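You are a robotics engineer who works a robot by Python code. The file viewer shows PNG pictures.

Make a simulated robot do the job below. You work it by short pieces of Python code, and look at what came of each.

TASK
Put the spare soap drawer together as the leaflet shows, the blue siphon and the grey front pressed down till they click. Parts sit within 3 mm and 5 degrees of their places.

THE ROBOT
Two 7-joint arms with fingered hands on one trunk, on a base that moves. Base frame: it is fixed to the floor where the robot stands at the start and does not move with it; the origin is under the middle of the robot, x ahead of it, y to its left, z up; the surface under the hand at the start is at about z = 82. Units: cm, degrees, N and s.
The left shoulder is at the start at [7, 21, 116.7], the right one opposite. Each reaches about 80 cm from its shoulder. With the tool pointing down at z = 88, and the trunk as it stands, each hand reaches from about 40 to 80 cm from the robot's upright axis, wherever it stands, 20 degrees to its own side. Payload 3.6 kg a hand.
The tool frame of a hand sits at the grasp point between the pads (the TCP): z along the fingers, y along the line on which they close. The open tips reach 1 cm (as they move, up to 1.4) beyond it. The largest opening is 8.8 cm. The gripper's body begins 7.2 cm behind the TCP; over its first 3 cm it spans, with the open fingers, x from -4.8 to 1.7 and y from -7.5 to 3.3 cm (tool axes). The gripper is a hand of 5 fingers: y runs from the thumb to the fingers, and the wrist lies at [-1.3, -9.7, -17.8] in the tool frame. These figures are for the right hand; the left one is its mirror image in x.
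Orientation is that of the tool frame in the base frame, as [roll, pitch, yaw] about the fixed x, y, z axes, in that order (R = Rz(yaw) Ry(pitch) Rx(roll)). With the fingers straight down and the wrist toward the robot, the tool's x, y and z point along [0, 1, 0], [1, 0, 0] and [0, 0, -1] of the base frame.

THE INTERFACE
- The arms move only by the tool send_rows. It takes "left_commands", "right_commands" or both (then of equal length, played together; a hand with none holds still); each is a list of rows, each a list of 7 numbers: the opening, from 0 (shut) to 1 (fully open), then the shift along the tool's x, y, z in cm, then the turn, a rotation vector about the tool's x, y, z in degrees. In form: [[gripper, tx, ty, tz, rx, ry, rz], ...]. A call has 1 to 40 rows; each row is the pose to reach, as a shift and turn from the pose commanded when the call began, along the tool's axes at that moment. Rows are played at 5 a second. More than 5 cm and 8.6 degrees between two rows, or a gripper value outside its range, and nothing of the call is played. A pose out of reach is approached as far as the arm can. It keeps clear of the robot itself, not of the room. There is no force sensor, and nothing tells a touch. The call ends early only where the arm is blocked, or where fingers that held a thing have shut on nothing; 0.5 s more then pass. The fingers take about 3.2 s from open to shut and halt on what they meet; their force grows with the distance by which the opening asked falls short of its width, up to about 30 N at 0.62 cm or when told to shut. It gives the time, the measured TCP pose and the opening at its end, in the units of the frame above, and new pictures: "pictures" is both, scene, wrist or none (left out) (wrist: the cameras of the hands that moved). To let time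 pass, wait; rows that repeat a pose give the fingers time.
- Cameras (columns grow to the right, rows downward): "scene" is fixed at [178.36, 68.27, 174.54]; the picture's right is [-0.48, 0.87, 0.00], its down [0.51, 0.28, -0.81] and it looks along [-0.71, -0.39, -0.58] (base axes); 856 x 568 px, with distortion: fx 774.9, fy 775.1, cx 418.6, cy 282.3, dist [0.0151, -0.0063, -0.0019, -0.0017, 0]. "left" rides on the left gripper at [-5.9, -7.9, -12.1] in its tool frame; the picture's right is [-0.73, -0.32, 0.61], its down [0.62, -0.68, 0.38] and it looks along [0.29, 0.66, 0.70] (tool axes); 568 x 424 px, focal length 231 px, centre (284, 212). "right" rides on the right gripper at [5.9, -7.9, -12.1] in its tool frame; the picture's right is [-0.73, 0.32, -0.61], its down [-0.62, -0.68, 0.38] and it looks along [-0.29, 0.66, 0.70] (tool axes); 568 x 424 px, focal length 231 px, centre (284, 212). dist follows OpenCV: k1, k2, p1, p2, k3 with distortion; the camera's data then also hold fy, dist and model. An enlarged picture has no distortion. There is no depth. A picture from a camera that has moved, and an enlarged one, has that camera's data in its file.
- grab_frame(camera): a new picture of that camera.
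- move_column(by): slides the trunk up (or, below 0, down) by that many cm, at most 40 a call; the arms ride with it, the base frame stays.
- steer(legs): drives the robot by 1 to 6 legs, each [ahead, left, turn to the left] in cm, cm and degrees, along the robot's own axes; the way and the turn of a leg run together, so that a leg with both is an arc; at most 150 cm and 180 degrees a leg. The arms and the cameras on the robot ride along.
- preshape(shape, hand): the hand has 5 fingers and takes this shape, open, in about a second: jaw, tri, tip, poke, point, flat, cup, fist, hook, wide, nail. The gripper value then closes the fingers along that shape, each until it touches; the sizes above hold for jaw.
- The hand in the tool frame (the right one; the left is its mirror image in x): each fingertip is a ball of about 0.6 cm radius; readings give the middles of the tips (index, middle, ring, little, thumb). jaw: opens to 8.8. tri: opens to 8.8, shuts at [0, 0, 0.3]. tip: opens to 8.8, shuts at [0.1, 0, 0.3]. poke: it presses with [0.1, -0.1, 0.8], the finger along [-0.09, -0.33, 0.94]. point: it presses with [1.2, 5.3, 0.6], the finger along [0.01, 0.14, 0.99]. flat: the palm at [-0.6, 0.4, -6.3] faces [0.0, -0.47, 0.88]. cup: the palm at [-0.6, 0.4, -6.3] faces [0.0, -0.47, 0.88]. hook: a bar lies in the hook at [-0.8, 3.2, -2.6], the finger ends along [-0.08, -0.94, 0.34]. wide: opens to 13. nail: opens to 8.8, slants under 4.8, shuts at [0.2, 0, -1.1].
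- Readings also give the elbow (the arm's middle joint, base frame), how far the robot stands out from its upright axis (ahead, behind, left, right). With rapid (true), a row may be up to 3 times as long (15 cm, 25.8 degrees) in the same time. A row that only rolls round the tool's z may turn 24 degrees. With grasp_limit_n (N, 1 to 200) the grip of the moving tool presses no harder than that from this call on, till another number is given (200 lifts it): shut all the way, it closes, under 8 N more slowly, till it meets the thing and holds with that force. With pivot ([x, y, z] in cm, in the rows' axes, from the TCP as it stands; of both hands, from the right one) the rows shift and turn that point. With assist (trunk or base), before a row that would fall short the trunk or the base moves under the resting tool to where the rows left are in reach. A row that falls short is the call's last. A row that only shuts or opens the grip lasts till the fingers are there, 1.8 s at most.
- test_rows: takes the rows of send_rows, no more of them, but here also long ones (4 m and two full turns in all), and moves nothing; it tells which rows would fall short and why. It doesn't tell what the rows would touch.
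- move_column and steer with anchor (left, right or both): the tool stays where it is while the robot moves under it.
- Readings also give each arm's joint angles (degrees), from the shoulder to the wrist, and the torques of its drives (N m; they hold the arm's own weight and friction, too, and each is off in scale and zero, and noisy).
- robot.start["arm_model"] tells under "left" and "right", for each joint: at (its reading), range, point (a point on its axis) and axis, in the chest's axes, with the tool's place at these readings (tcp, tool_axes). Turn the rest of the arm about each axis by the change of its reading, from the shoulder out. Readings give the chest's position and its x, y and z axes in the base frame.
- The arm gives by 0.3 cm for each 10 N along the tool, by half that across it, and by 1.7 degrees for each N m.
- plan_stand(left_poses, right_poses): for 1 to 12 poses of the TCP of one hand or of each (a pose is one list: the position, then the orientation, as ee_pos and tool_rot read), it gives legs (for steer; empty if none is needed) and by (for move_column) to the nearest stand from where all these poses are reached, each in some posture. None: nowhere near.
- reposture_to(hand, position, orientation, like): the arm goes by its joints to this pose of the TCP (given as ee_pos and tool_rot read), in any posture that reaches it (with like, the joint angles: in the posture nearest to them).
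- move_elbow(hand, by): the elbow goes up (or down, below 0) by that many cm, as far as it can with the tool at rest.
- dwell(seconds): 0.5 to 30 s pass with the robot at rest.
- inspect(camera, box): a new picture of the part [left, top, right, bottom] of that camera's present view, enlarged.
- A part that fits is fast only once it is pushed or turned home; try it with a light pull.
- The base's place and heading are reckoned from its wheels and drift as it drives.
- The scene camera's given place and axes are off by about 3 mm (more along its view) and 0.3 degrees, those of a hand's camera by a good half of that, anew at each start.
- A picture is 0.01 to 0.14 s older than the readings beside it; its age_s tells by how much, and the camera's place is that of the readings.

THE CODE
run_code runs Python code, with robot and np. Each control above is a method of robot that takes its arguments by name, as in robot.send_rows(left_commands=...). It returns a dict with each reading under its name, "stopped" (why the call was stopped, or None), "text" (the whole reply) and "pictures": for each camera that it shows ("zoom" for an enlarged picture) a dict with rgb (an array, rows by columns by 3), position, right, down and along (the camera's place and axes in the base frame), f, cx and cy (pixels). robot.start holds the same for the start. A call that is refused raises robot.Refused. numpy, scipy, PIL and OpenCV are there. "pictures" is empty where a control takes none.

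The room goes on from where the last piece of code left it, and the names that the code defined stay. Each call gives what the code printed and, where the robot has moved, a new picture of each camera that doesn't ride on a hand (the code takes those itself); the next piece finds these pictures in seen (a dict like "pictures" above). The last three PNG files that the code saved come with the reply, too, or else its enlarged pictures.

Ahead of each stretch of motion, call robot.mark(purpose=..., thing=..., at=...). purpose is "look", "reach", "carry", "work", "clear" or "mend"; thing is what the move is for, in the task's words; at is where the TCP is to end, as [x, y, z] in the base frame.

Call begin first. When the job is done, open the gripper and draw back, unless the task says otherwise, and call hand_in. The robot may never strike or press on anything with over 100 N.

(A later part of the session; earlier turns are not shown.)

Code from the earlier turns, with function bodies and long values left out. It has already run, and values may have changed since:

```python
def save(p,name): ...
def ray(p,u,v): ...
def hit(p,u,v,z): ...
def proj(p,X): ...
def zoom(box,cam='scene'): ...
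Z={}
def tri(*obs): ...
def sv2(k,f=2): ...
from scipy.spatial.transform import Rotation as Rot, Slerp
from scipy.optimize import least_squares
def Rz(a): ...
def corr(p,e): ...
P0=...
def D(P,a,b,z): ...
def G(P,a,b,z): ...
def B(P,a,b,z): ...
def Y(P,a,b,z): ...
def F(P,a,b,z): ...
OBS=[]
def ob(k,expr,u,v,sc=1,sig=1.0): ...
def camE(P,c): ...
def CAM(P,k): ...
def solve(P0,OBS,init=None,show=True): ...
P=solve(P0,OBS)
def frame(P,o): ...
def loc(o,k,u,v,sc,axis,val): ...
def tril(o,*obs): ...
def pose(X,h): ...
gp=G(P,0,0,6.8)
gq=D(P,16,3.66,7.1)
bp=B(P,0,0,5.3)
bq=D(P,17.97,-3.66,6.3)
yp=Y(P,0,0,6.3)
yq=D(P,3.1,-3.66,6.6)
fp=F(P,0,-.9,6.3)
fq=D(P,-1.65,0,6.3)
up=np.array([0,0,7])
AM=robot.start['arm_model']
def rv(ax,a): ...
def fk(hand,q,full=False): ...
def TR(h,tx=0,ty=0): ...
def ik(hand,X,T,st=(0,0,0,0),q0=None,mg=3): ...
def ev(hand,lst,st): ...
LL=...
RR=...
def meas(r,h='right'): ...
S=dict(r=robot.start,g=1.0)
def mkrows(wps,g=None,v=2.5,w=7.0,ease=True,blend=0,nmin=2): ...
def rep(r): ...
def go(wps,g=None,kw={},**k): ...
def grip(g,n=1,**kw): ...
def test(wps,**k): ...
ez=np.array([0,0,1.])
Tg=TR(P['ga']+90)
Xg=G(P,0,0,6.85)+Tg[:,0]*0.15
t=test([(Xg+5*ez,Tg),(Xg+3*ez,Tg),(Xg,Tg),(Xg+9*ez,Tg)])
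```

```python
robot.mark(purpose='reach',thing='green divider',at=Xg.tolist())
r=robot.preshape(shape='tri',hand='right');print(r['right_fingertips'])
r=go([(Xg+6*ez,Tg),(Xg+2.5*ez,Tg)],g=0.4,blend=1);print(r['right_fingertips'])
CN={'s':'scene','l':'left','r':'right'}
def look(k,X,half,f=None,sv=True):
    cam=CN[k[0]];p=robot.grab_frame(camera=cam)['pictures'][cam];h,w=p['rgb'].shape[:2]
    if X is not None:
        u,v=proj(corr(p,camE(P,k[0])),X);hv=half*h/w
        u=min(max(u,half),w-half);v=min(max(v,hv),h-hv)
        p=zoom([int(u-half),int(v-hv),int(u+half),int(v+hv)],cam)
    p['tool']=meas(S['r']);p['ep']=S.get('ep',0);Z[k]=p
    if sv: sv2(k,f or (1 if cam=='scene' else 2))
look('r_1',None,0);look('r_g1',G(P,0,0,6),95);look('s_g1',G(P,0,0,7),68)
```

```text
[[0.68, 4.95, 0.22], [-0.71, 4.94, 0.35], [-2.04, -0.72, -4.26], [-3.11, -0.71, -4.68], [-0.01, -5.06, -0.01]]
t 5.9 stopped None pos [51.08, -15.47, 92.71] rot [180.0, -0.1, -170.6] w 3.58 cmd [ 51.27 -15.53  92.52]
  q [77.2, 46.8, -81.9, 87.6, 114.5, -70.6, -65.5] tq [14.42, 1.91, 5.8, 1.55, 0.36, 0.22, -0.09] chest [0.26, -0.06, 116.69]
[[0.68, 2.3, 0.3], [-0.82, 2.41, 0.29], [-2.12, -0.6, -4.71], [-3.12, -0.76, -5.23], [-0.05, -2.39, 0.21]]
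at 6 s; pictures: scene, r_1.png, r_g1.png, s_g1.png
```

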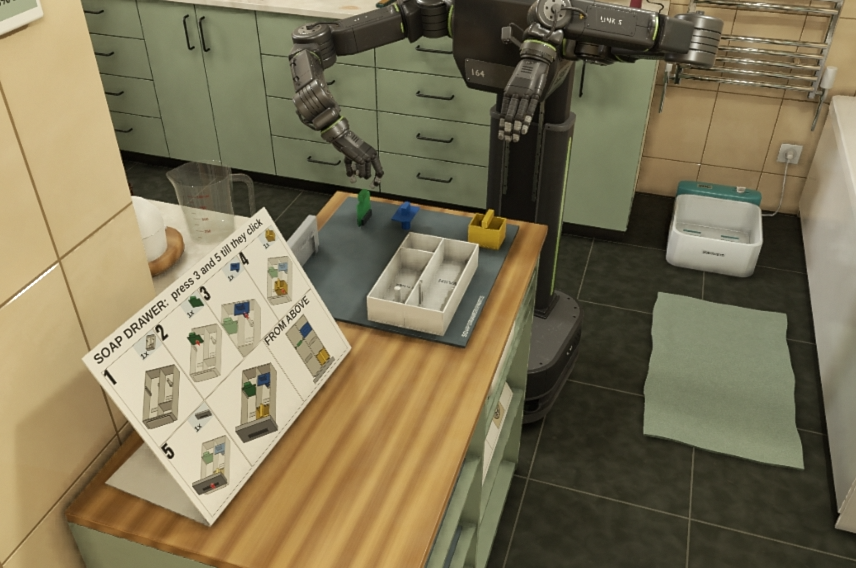

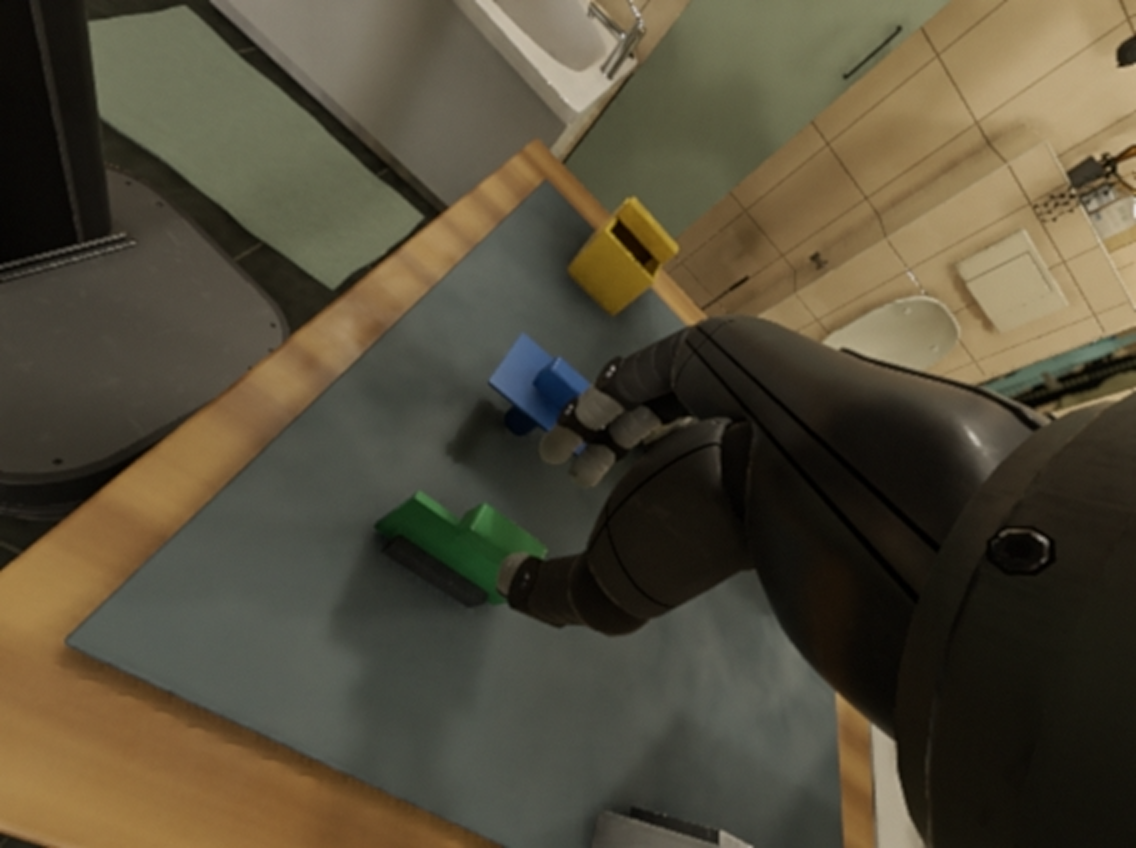

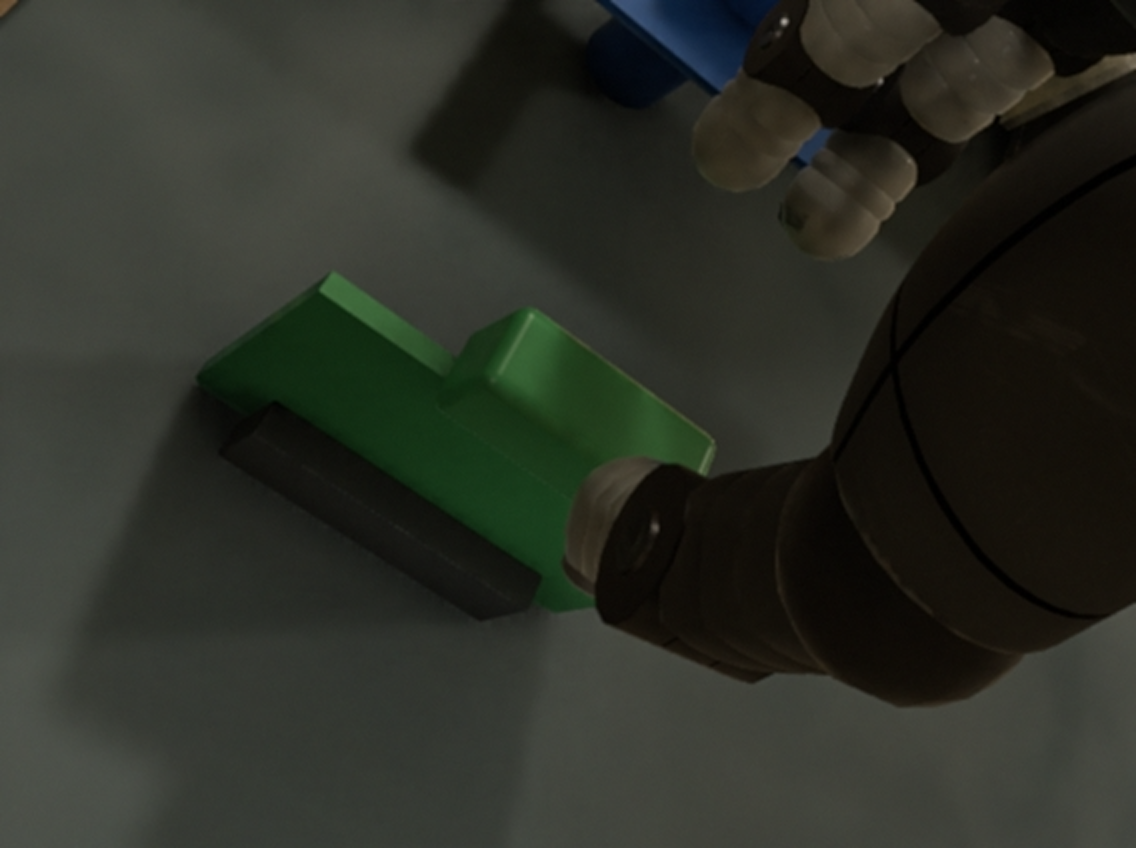

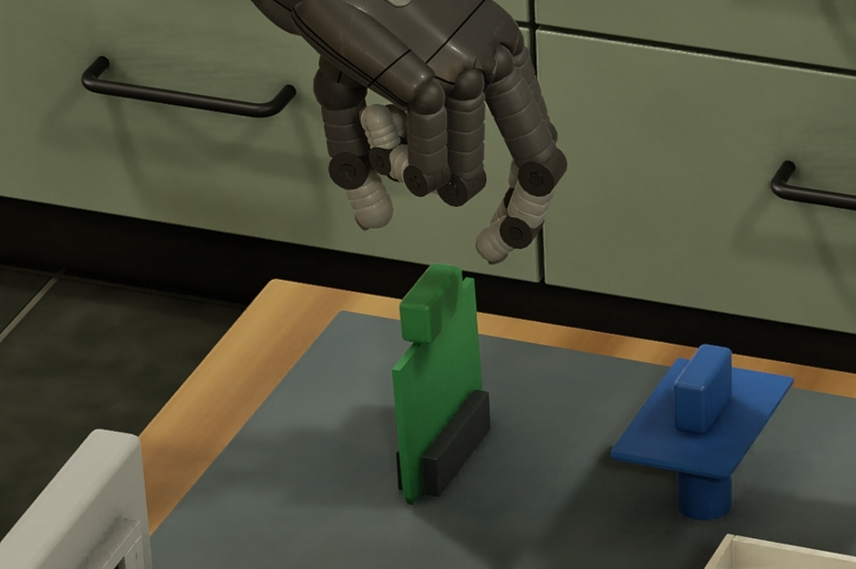

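```python
X,T=meas(S['r']);tips=X+np.array(S['r']['right_fingertips'])@T.T
print('scene tips',proj(CAM(P,'s_g1'),tips[[0,1,4]]).round(0),'hand',(2*proj(CAM(P,'r_g1'),tips[[0,1,4]])).round(0))
print((2*proj(CAM(P,'r_g1'),[G(P,-3.45,.15,5.58),G(P,-3.45,-.15,5.58),G(P,-3.45,-.15,.3)])).round(0), Z['r_g1']['f']*2, Z['s_g1']['f'])
for zz in (22,26): print(zz,[hit(CAM(P,'r_1'),u/2,v/2,zz)[:2].round(0).tolist() for u,v in [(130,172),(170,205),(270,295),(288,335),(200,405),(130,450),(60,475),(0,474)]])
print(tri((CAM(P,'r_1'),273/2,324/2),(CAM(P,'s_0'),570+(349-428)/2.71,335+(361-284)/2.71)))
look('r_b1',B(P,0,0,3),48);look('r_y1',Y(P,0,0,3),48)
```

```text
scene tips [[503. 229.]
 [490. 249.]
 [371. 215.]] hand [[724. 160.]
 [816. 226.]
 [619. 542.]]
[[343. 273.]
 [330. 292.]
 [195. 388.]] 1379.8 4882.1
22 [[-19.0, 22.0], [-12.0, 23.0], [9.0, 24.0], [16.0, 21.0], [20.0, 2.0], [20.0, -8.0], [19.0, -15.0], [16.0, -19.0]]
26 [[-16.0, 20.0], [-9.0, 21.0], [10.0, 22.0], [18.0, 19.0], [21.0, 1.0], [22.0, -9.0], [20.0, -16.0], [17.0, -19.0]]
(array([14.88, 18.63, 25.42]), [0.09, 0.09])
at 6 s; pictures: r_b1.png, r_y1.png
```

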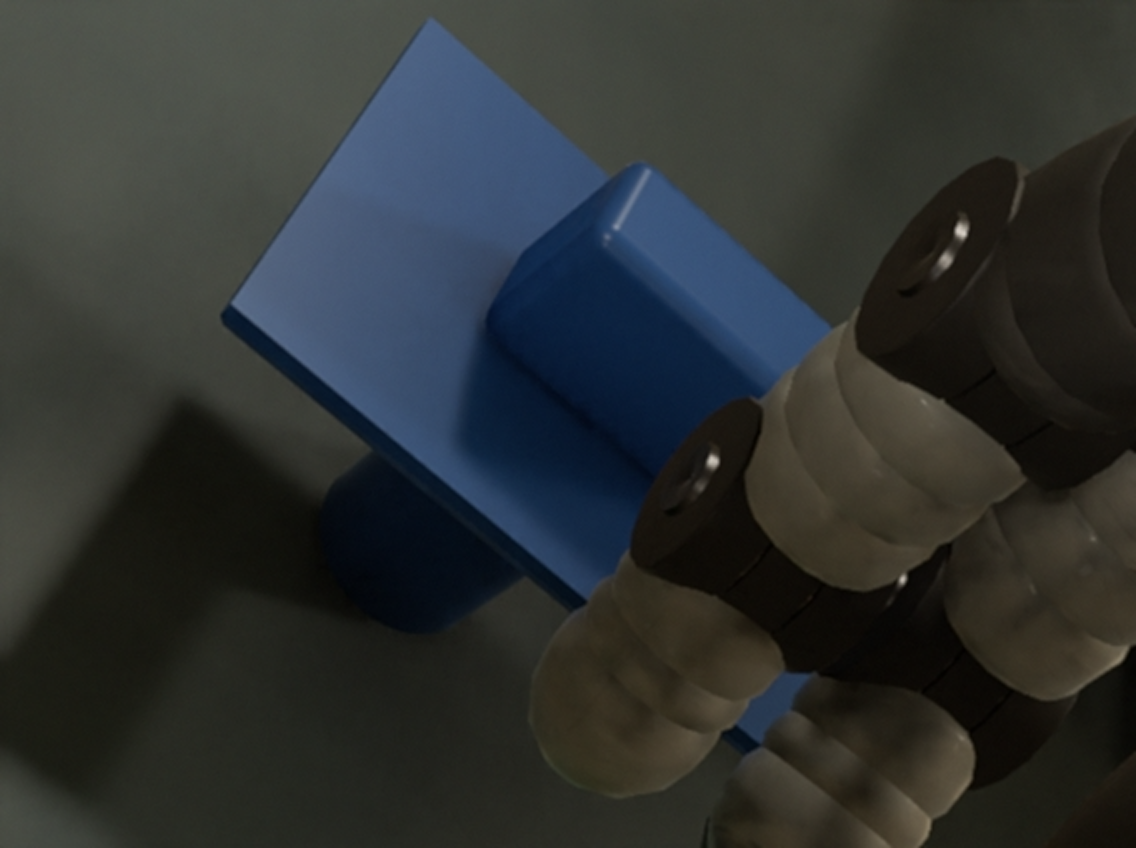

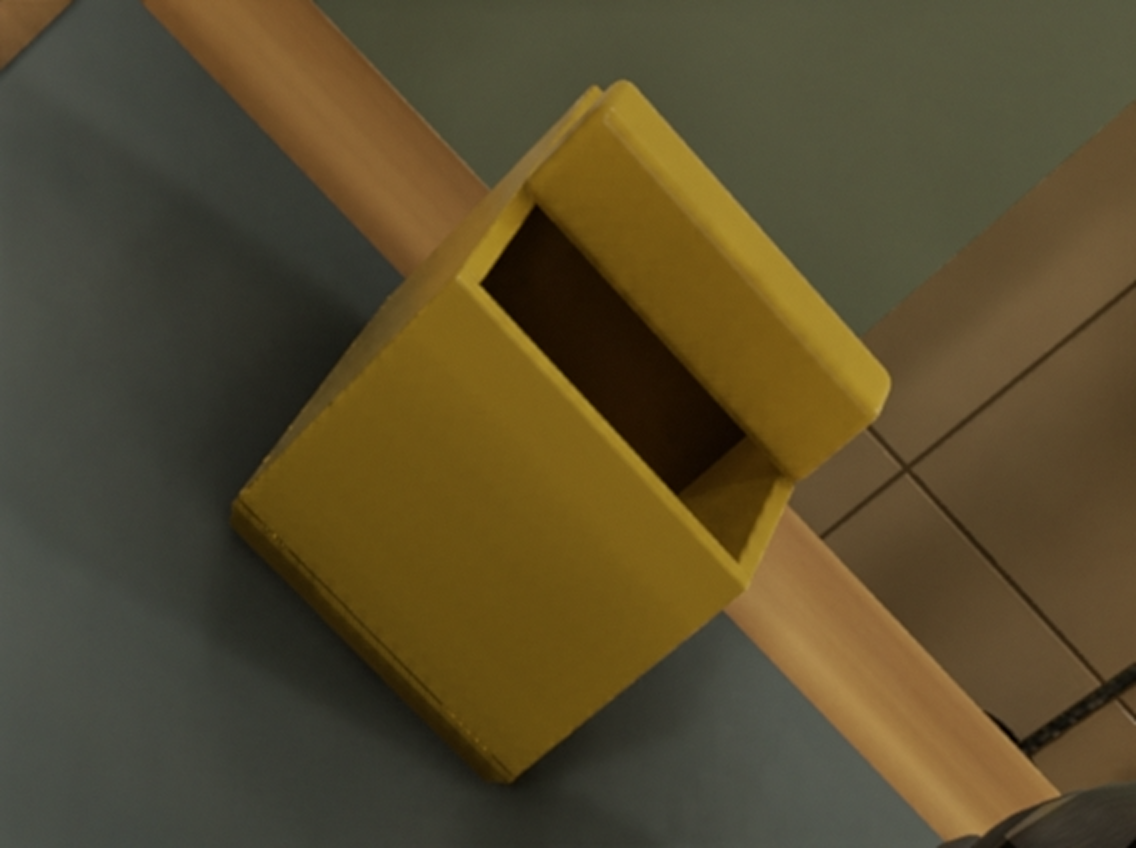

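```python
GRP={}
def grp(name,*keys,sp=.07,sa=.1):
    for k in keys: GRP[k]=name
    for i in range(6): P0['n%s_%d'%(name,i)]=(0,sp if i<3 else sa)
def EP(P,ep):
    if ep==0 or 'ex%d'%ep not in P: return np.eye(3),np.zeros(3)
    R=Rz(P['ea%d'%ep]);c=np.array([62,5,0.]);return R,c-R@c+np.array([P['ex%d'%ep],P['ey%d'%ep],0])
def WT(P,k):
    # rigid map: reading frame of picture k -> world
    p=Z[k];R=np.eye(3);t=np.zeros(3)
    if k in GRP and 'n%s_0'%GRP[k] in P:
        n=np.array([P['n%s_%d'%(GRP[k],i)] for i in range(6)]);c=p['tool'][0] if (k[0]=='r' and 'tool' in p) else p['position']
        R=Rot.from_rotvec(np.radians(n[3:])).as_matrix();t=c-R@c+n[:3]
    Re,te=EP(P,p.get('ep',0));return Re@R,Re@t+te
def CAM(P,k):
    q=corr(Z[k],camE(P,k[0]))
    if k[0]=='s': return q
    R,t=WT(P,k);q['position']=R@q['position']+t
    for a in ('right','down','along'): q[a]=R@q[a]
    return q
grp('r0','r_0','r_dr','r_g','r_b','r_f');grp('r1','r_1','r_g1','r_b1','r_y1');grp('l0','l_0','l_dr','l_f','l_y','l_t','l_p')
ob('r_g1','G(P,-gw/2,gt/2,gh)',333,271,2,.7);ob('r_g1','G(P,-gw/2,-gt/2,gh)',320,290,2,.7)
ob('r_b1','B(P,-bl/2,bw/2,bh)',431,17,2,.8);ob('r_b1','B(P,-bl/2,-bw/2,bh)',230,303,2,.8)
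for e,u,v in [('-yl/2,-yw/2,yh',458,277),('yl/2,-yw/2,yh',746,590),('-yl/2,yw/2,yh',596,84)]: ob('r_y1','Y(P,%s)'%e,u,v,2,1)
P=solve(P0,OBS,P)
for k,rr in (('r_0',robot.start),('r_1',S['r'])):
    X,T=meas(rr);print(T.T@(Z[k]['position']-X),T.T@Z[k]['along'])
```

```text
z0=83.17(0.17), dx=57.26(0.08), dy=7.69(0.10), da=9.87(0.09), L=23.98(0.08), W=14.93(0.05), H=5.43(0.03), t=0.30(0.01), c=5.89(0.02), pa=17.97(0.06), pb=-3.66(0.02), ph=4.35(0.03), gx=51.41(0.07), gy=-15.59(0.07), ga=9.59(0.13), gw=6.91(0.03), gh=5.58(0.03), gt=0.29(0.01), bx=49.70(0.07), by=-5.58(0.08), ba=9.53(0.17), bl=6.79(0.03), bw=4.42(0.02), bh=3.77(0.03), yx=46.49(0.08), yy=12.76(0.11), ya=8.42(0.13), yl=5.42(0.02), yw=6.87(0.03), yh=4.98(0.04), fx=73.58(0.10), fy=-16.79(0.09), fa=11.23(0.15), cw=13.18(0.05), cd=0.65(0.03), ch=5.32(0.03), cth=0.55(0.03), ciw=10.42(0.05), csw=12.07(0.06), s0e=0.10(0.24), s1e=-0.29(0.23), s2e=-0.17(0.47), s3e=-0.15(0.06), s4e=0.13(0.08), s5e=0.34(0.08), l0e=0.09(0.13), l1e=0.06(0.12), l2e=-0.00(0.12), l3e=0.11(0.11), l4e=0.00(0.11), l5e=-0.04(0.11), r0e=0.13(0.10), r1e=0.01(0.09), r2e=0.13(0.11), r3e=-0.14(0.11), r4e=-0.03(0.10), r5e=-0.08(0.11), nr0_0=0.01(0.07), nr0_1=-0.01(0.07), nr0_2=0.04(0.06), nr0_3=-0.00(0.09), nr0_4=-0.01(0.08), nr0_5=-0.00(0.08), nr1_0=0.01(0.07), nr1_1=0.01(0.07), nr1_2=-0.04(0.06), nr1_3=-0.04(0.09), nr1_4=-0.03(0.10), nr1_5=-0.00(0.08), nl0_0=-0.01(0.07), nl0_1=-0.00(0.07), nl0_2=-0.01(0.07), nl0_3=-0.02(0.09), nl0_4=-0.03(0.09), nl0_5=-0.01(0.09)
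l_p D(P,L-t,W/2-t,H) [-2.  -0.9]
r_dr D(P,L,-W/2,H) [2.  0.8]
rms 0.559568289946612
[  6.02367422  -7.85065754 -12.11631648] [-0.29004484  0.65691044  0.69595454]
[  5.78634812  -7.82344743 -12.11991938] [-0.28913569  0.65730124  0.69599642]
at 6 s; pictures: none, as the robot has not moved
```

```python
COFF=np.array([5.9,-7.87,-12.11])
def toolw(P,k):
    p=Z[k];T=p['tool'][1];X=p['position']-T@COFF;R,t=WT(P,k);return R@X+t,R@T
Xa,Ta=toolw(P,'r_1');Xg=G(P,0,0,6.7)+Tg[:,0]*0.05;print(Xa,Xg)
go([(S['X']+Xg-Xa,Tg)],g=0.3,v=1.0)
r=grip(0.0,n=2,grasp_limit_n=15)
look('r_g2',G(P,0,0,4),75);look('s_g2',G(P,0,0,6),68)
```

```text
[ 51.19443093 -15.3944913   92.68144086] [ 51.36090812 -15.60210491  89.86561165]
t 7.3 stopped None pos [51.37, -15.79, 89.92] rot [180.0, -0.1, -170.6] w 2.71 cmd [ 51.44 -15.74  89.7 ]
  q [74.2, 46.0, -82.1, 85.2, 113.4, -69.0, -68.3] tq [13.53, 1.25, 5.23, 1.7, 0.31, 0.28, -0.1] chest [0.26, -0.06, 116.69]
t 9.3 stopped None pos [51.37, -15.74, 89.92] rot [-180.0, -0.1, -170.7] w 0.24 cmd [ 51.44 -15.74  89.7 ]
  q [74.1, 46.0, -82.1, 85.3, 113.4, -68.9, -68.2] tq [13.83, 2.58, 5.2, 1.36, 0.29, 0.06, -0.15] chest [0.33, 0.04, 116.6]
  tips [[0.97, 0.8, 0.41], [-0.72, 0.74, 0.3], [-2.06, -0.52, -5.23], [-3.01, -0.67, -5.72], [0.02, -1.2, 0.35]]
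at 9 s; pictures: scene, r_g2.png, s_g2.png
```

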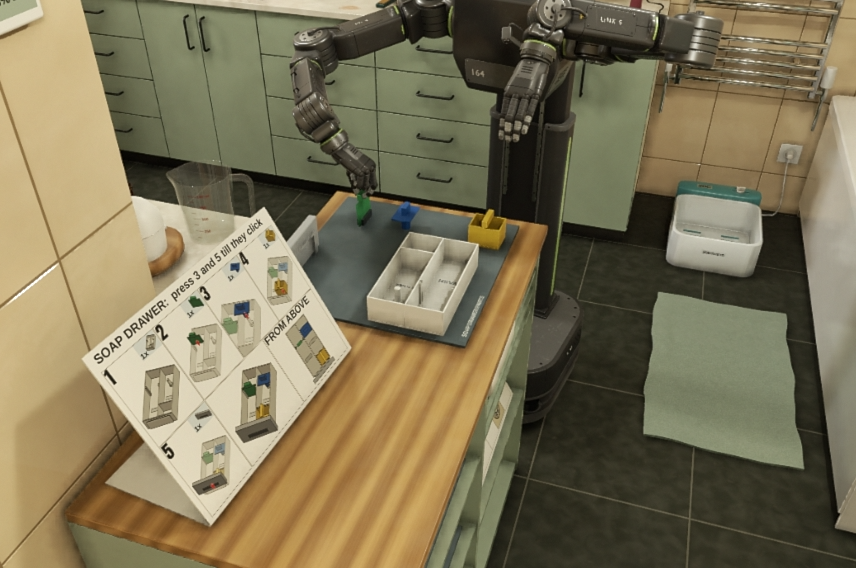

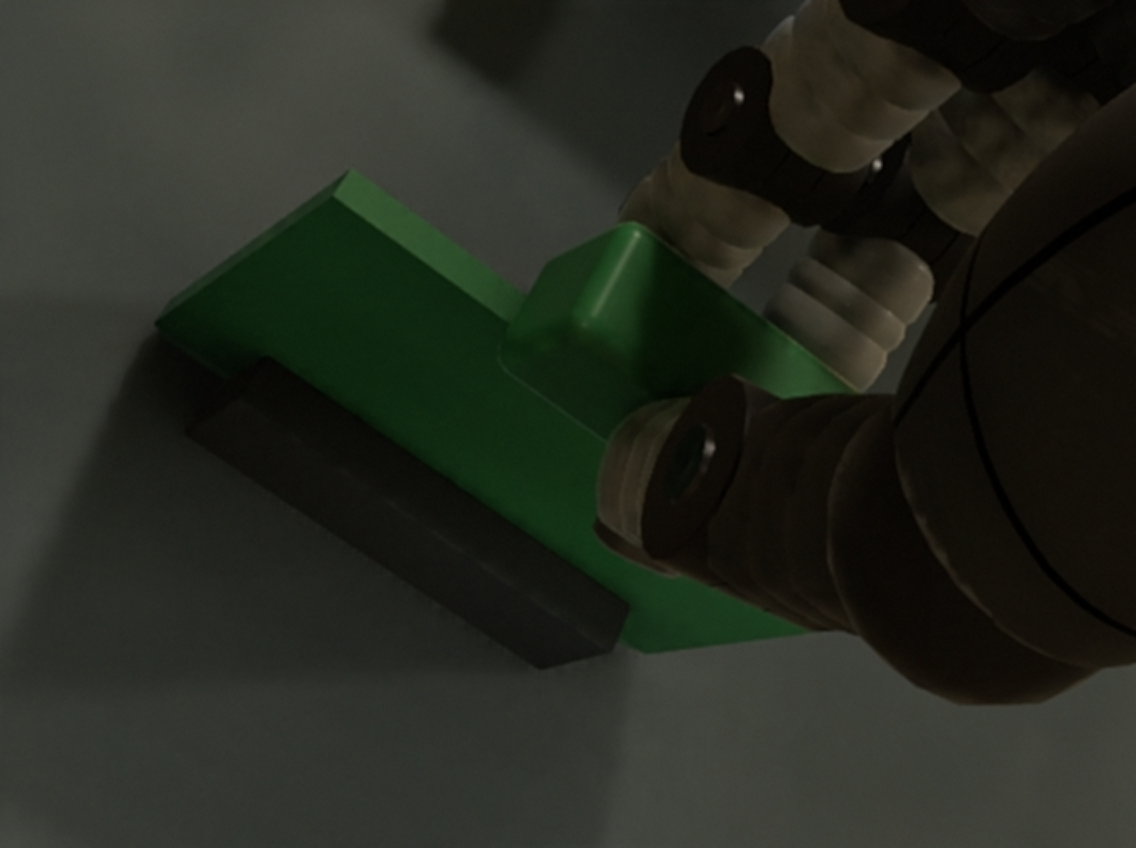

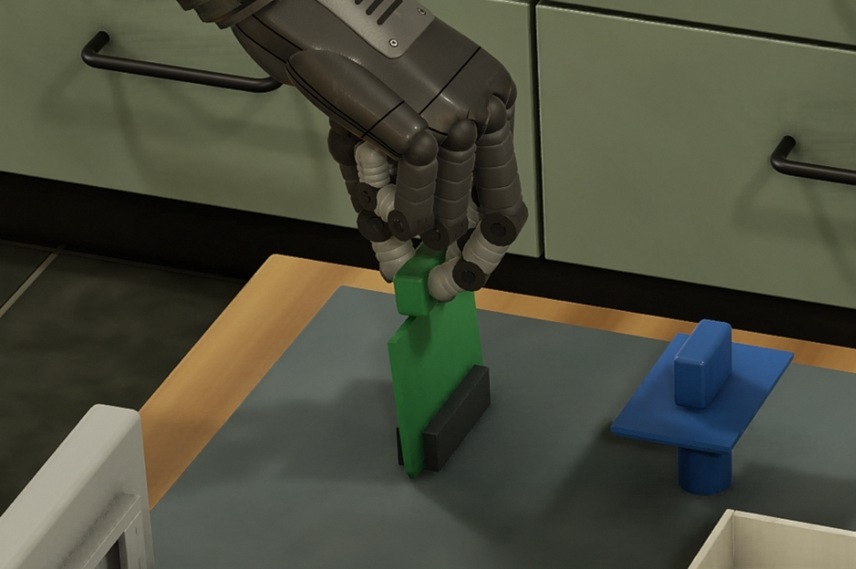

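```python
robot.mark(purpose='carry',thing='green divider',at=D(P,16,3.66,7.1).tolist())
go([(S['X']+9*ez,Tg)],v=1.8)
r0=S['r'];r=robot.steer(legs=[[7.5,-9.5,24]]);print(r['text'])
b0=r0['robot x, y, heading'];b1=r['robot x, y, heading'];print(b0,b1)
S['r']=r;S['ep']=1
S['T']=Rz(b1[2]-b0[2])@S['T']
look('r_2',None,0);look('l_2',None,0)
S['X']=toolw(P,'r_2')[0]-0.15*ez;print(S['X'],Rot.from_matrix(S['T']).as_euler('xyz',degrees=True))
```

```text
t 11.3 stopped None pos [51.45, -15.74, 98.91] rot [-179.9, 0.0, -170.7] w 0.24 cmd [ 51.44 -15.74  98.7 ]
  q [89.7, 47.4, -89.0, 87.7, 122.4, -72.6, -64.0] tq [13.78, 0.71, 5.71, 0.75, 0.39, 0.24, -0.1] chest [0.24, -0.02, 116.46]
t: 13.9
left_ee_pos: [50.55, 28.83, 113.92]
left_tool_rot: [-179.7, 0.0, 107.9]
left_gripper_width: 8.76
left_shape: jaw
left_fingertips: [[-0.42, 4.87, 0.28], [0.94, 5.04, 0.3], [2.3, 4.98, -0.02], [3.64, 4.82, -1.57], [-0.06, -5.01, 0.13]]
left_joint angles: [115.9, 53.3, -93.3, 111.0, 79.3, -81.1, 58.7]
left_joint torques: [11.94, -1.95, 6.25, -1.64, -0.42, 0.18, -0.01]
left_elbow: [17.39, 43.74, 125.46]
right_ee_pos: [60.44, -4.92, 98.84]
right_tool_rot: [180.0, -0.1, -152.7]
right_gripper_width: 0.0
right_shape: tri
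right_fingertips: [[0.8, -0.23, 0.08], [-0.87, -0.41, 0.0], [-2.08, -0.53, -5.43], [-3.13, -0.49, -5.85], [-0.01, 0.79, -0.44]]
right_joint angles: [89.6, 47.4, -88.9, 87.7, 122.4, -72.6, -64.0]
right_joint torques: [14.31, 0.75, 5.59, 0.62, 0.32, 0.3, -0.08]
right_elbow: [47.98, -36.39, 116.53]
trunk travel left (down, up): [-70.1, 23.9]
robot x, y, heading: [6.67, -6.05, 18.1]
stands out: [59.8, 26.7, 50.5, 48.2]
chest position: [6.85, -5.99, 116.55]
chest axes: [[0.9512, 0.3086, -0.004], [-0.3086, 0.9512, -0.0001], [0.0038, 0.0013, 1.0]]
stopped in leg 1: the held thing left the tool; the commanded pose is now the measured one
[0.08, -0.28, -0.1] [6.67, -6.05, 18.1]
[60.43447995 -5.09024811 98.63972101] [-180.            0.         -152.23969545]
at 14 s; pictures: scene, r_2.png, l_2.png
```

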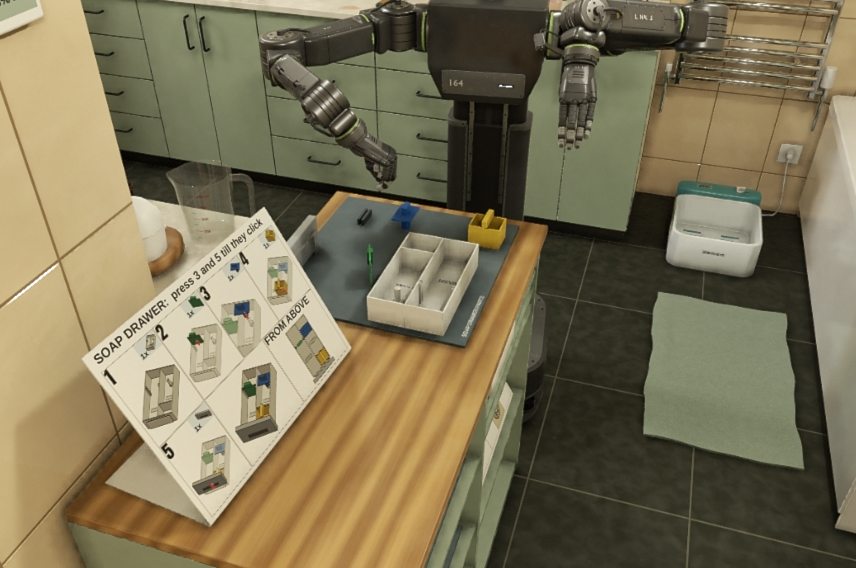

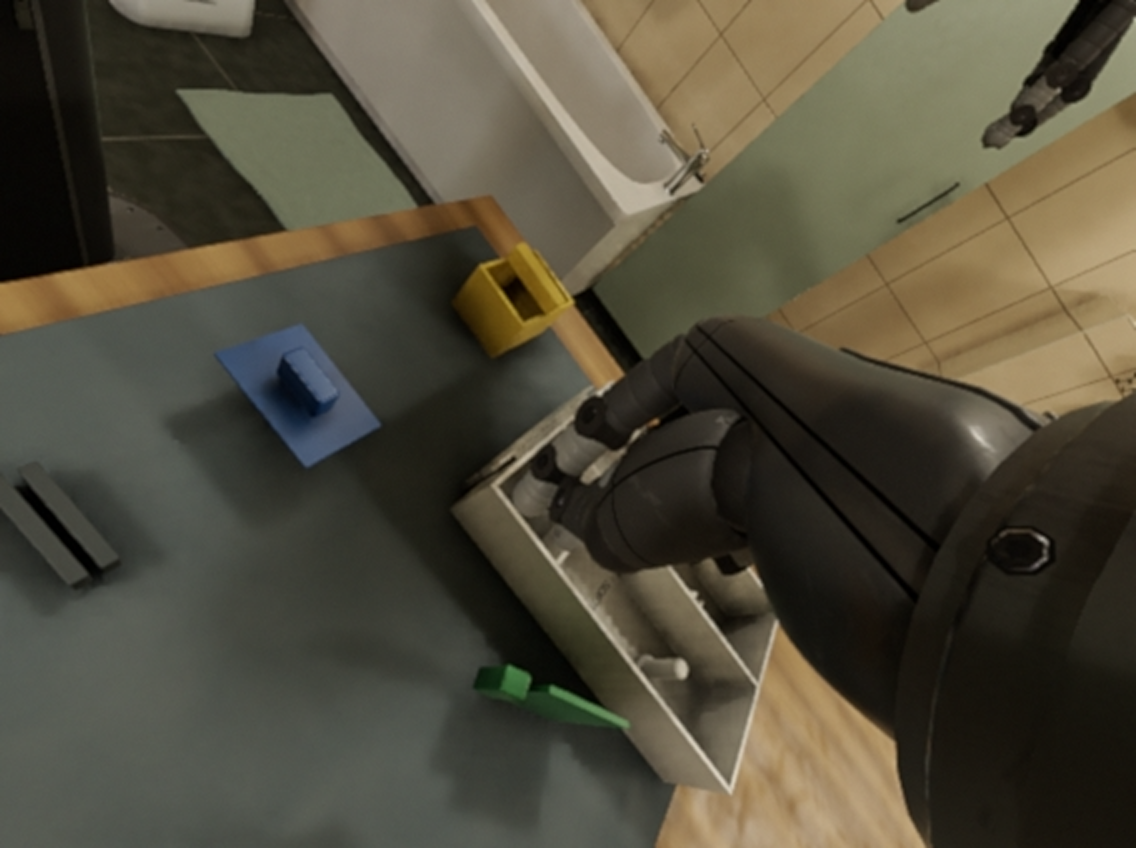

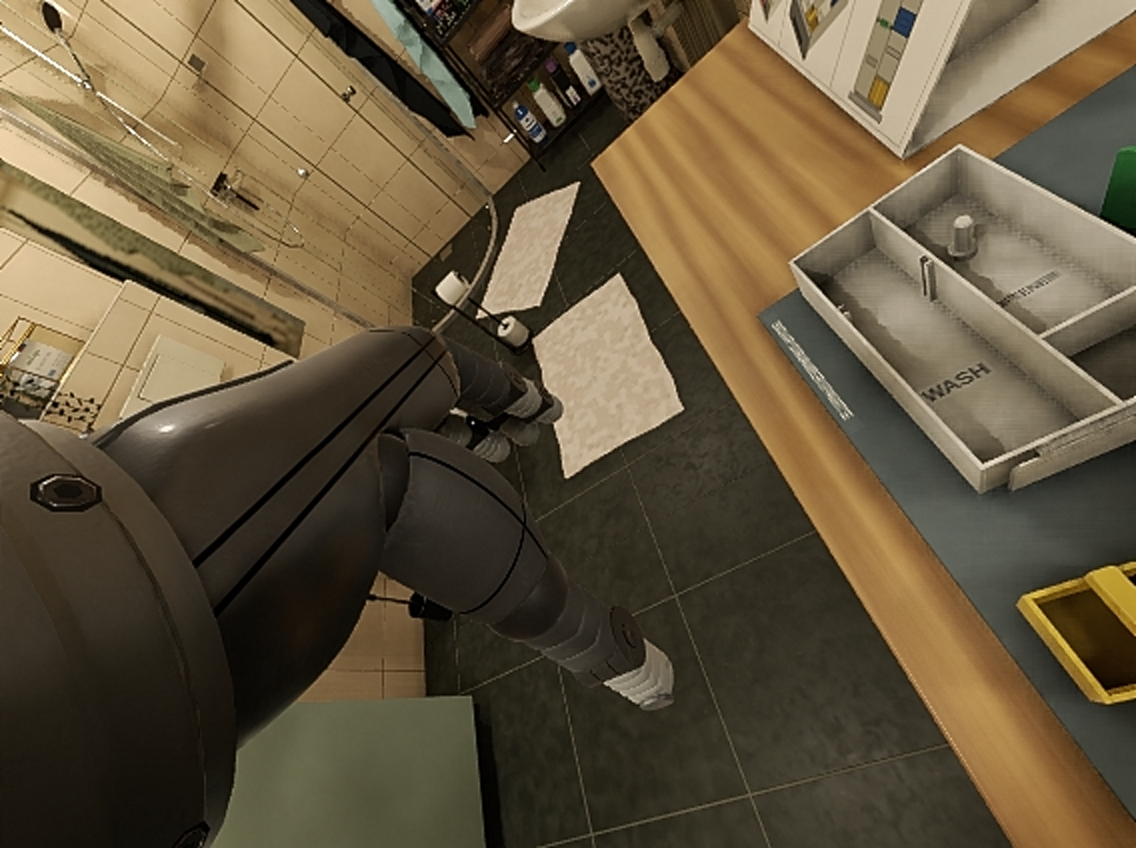

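```python
Xe=hit(CAM(P,'s_0'),370,262,86);print(Xe)
look('s_g3',Xe,70);look('r_g3',Xe,80);look('r_3',None,0)
print(robot.grab_frame(camera='scene')['text'])
```

```text
[68.84482562 -3.16118529 86.        ]
taken
at 14 s; pictures: s_g3.png, r_g3.png, r_3.png
```

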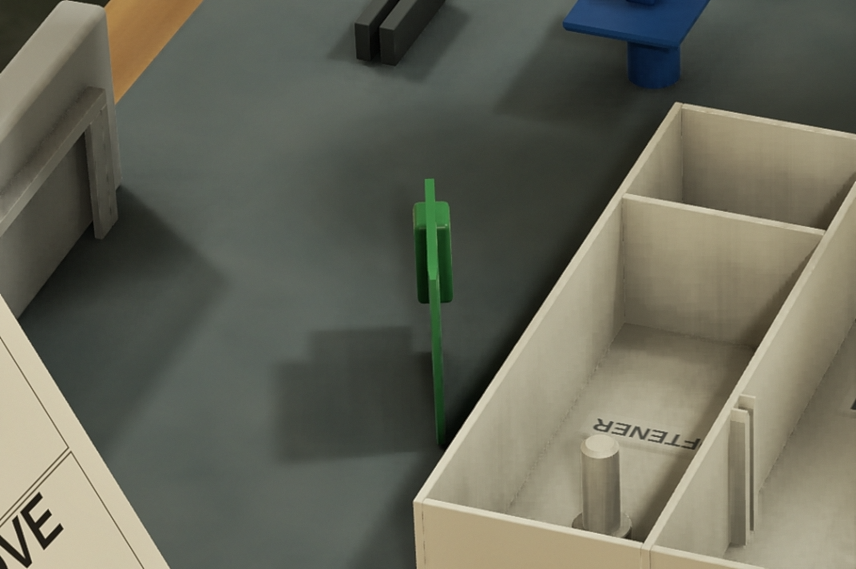

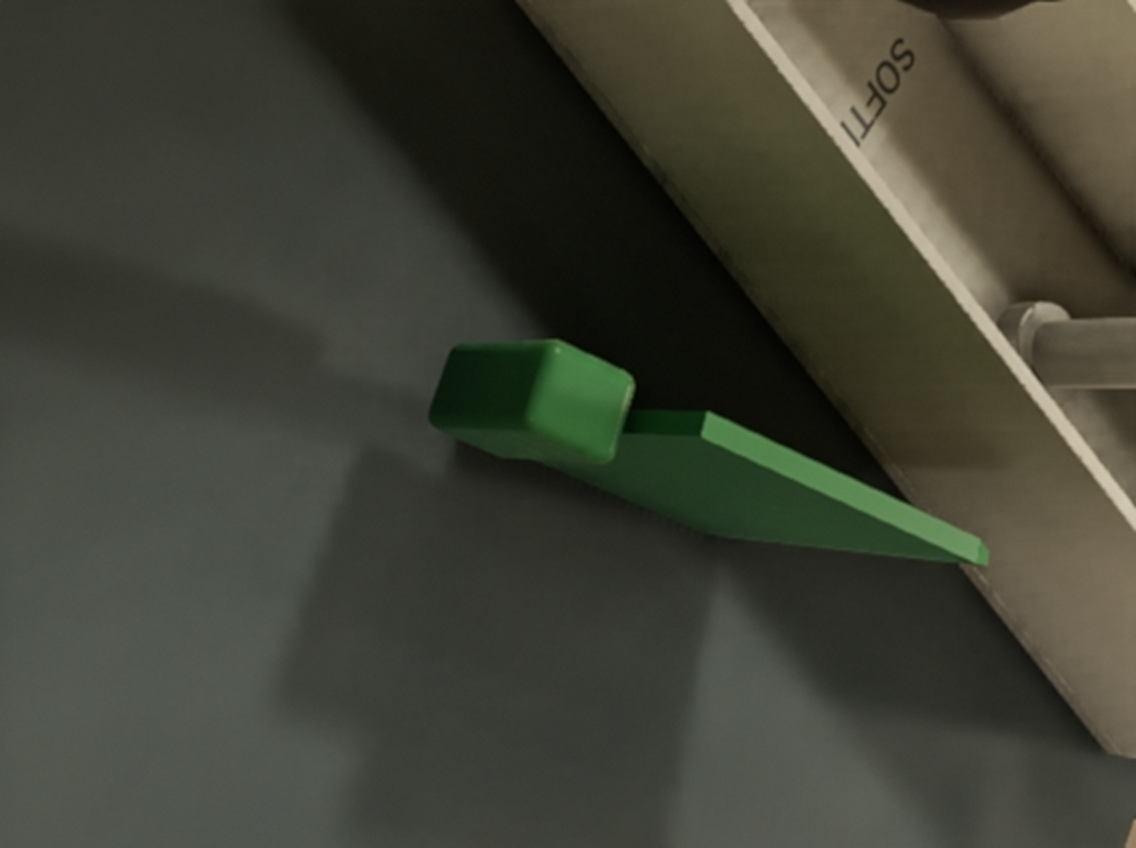

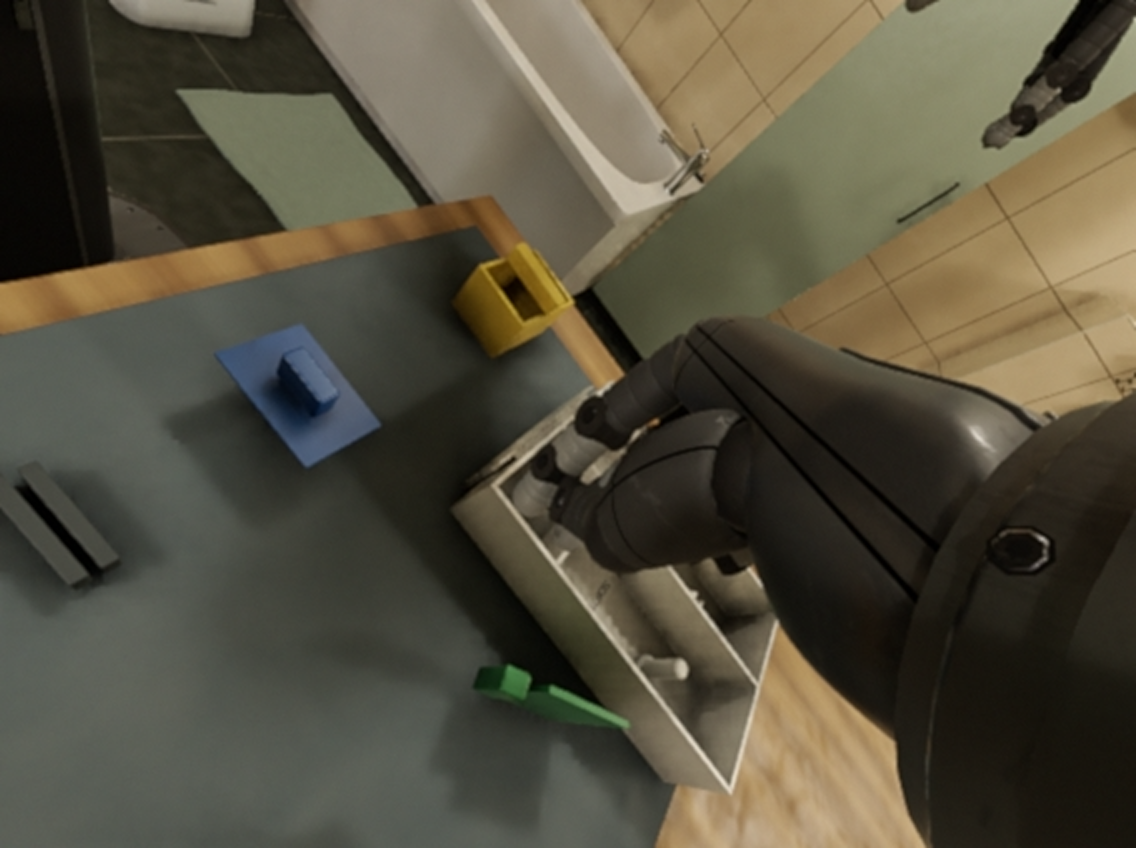

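```python
print(r0['right_fingertips'])
look('r_b3',B(P,0,0,3),62);look('r_d3',D(P,12,-5,4),150);look('l_d3',D(P,12,0,4),120)
```

```text
[[0.71, 0.6, 0.34], [-0.65, 0.69, 0.42], [-2.12, -0.49, -5.51], [-3.11, -0.57, -5.94], [0.02, -1.2, 0.35]]
at 14 s; pictures: r_b3.png, r_d3.png, l_d3.png
```

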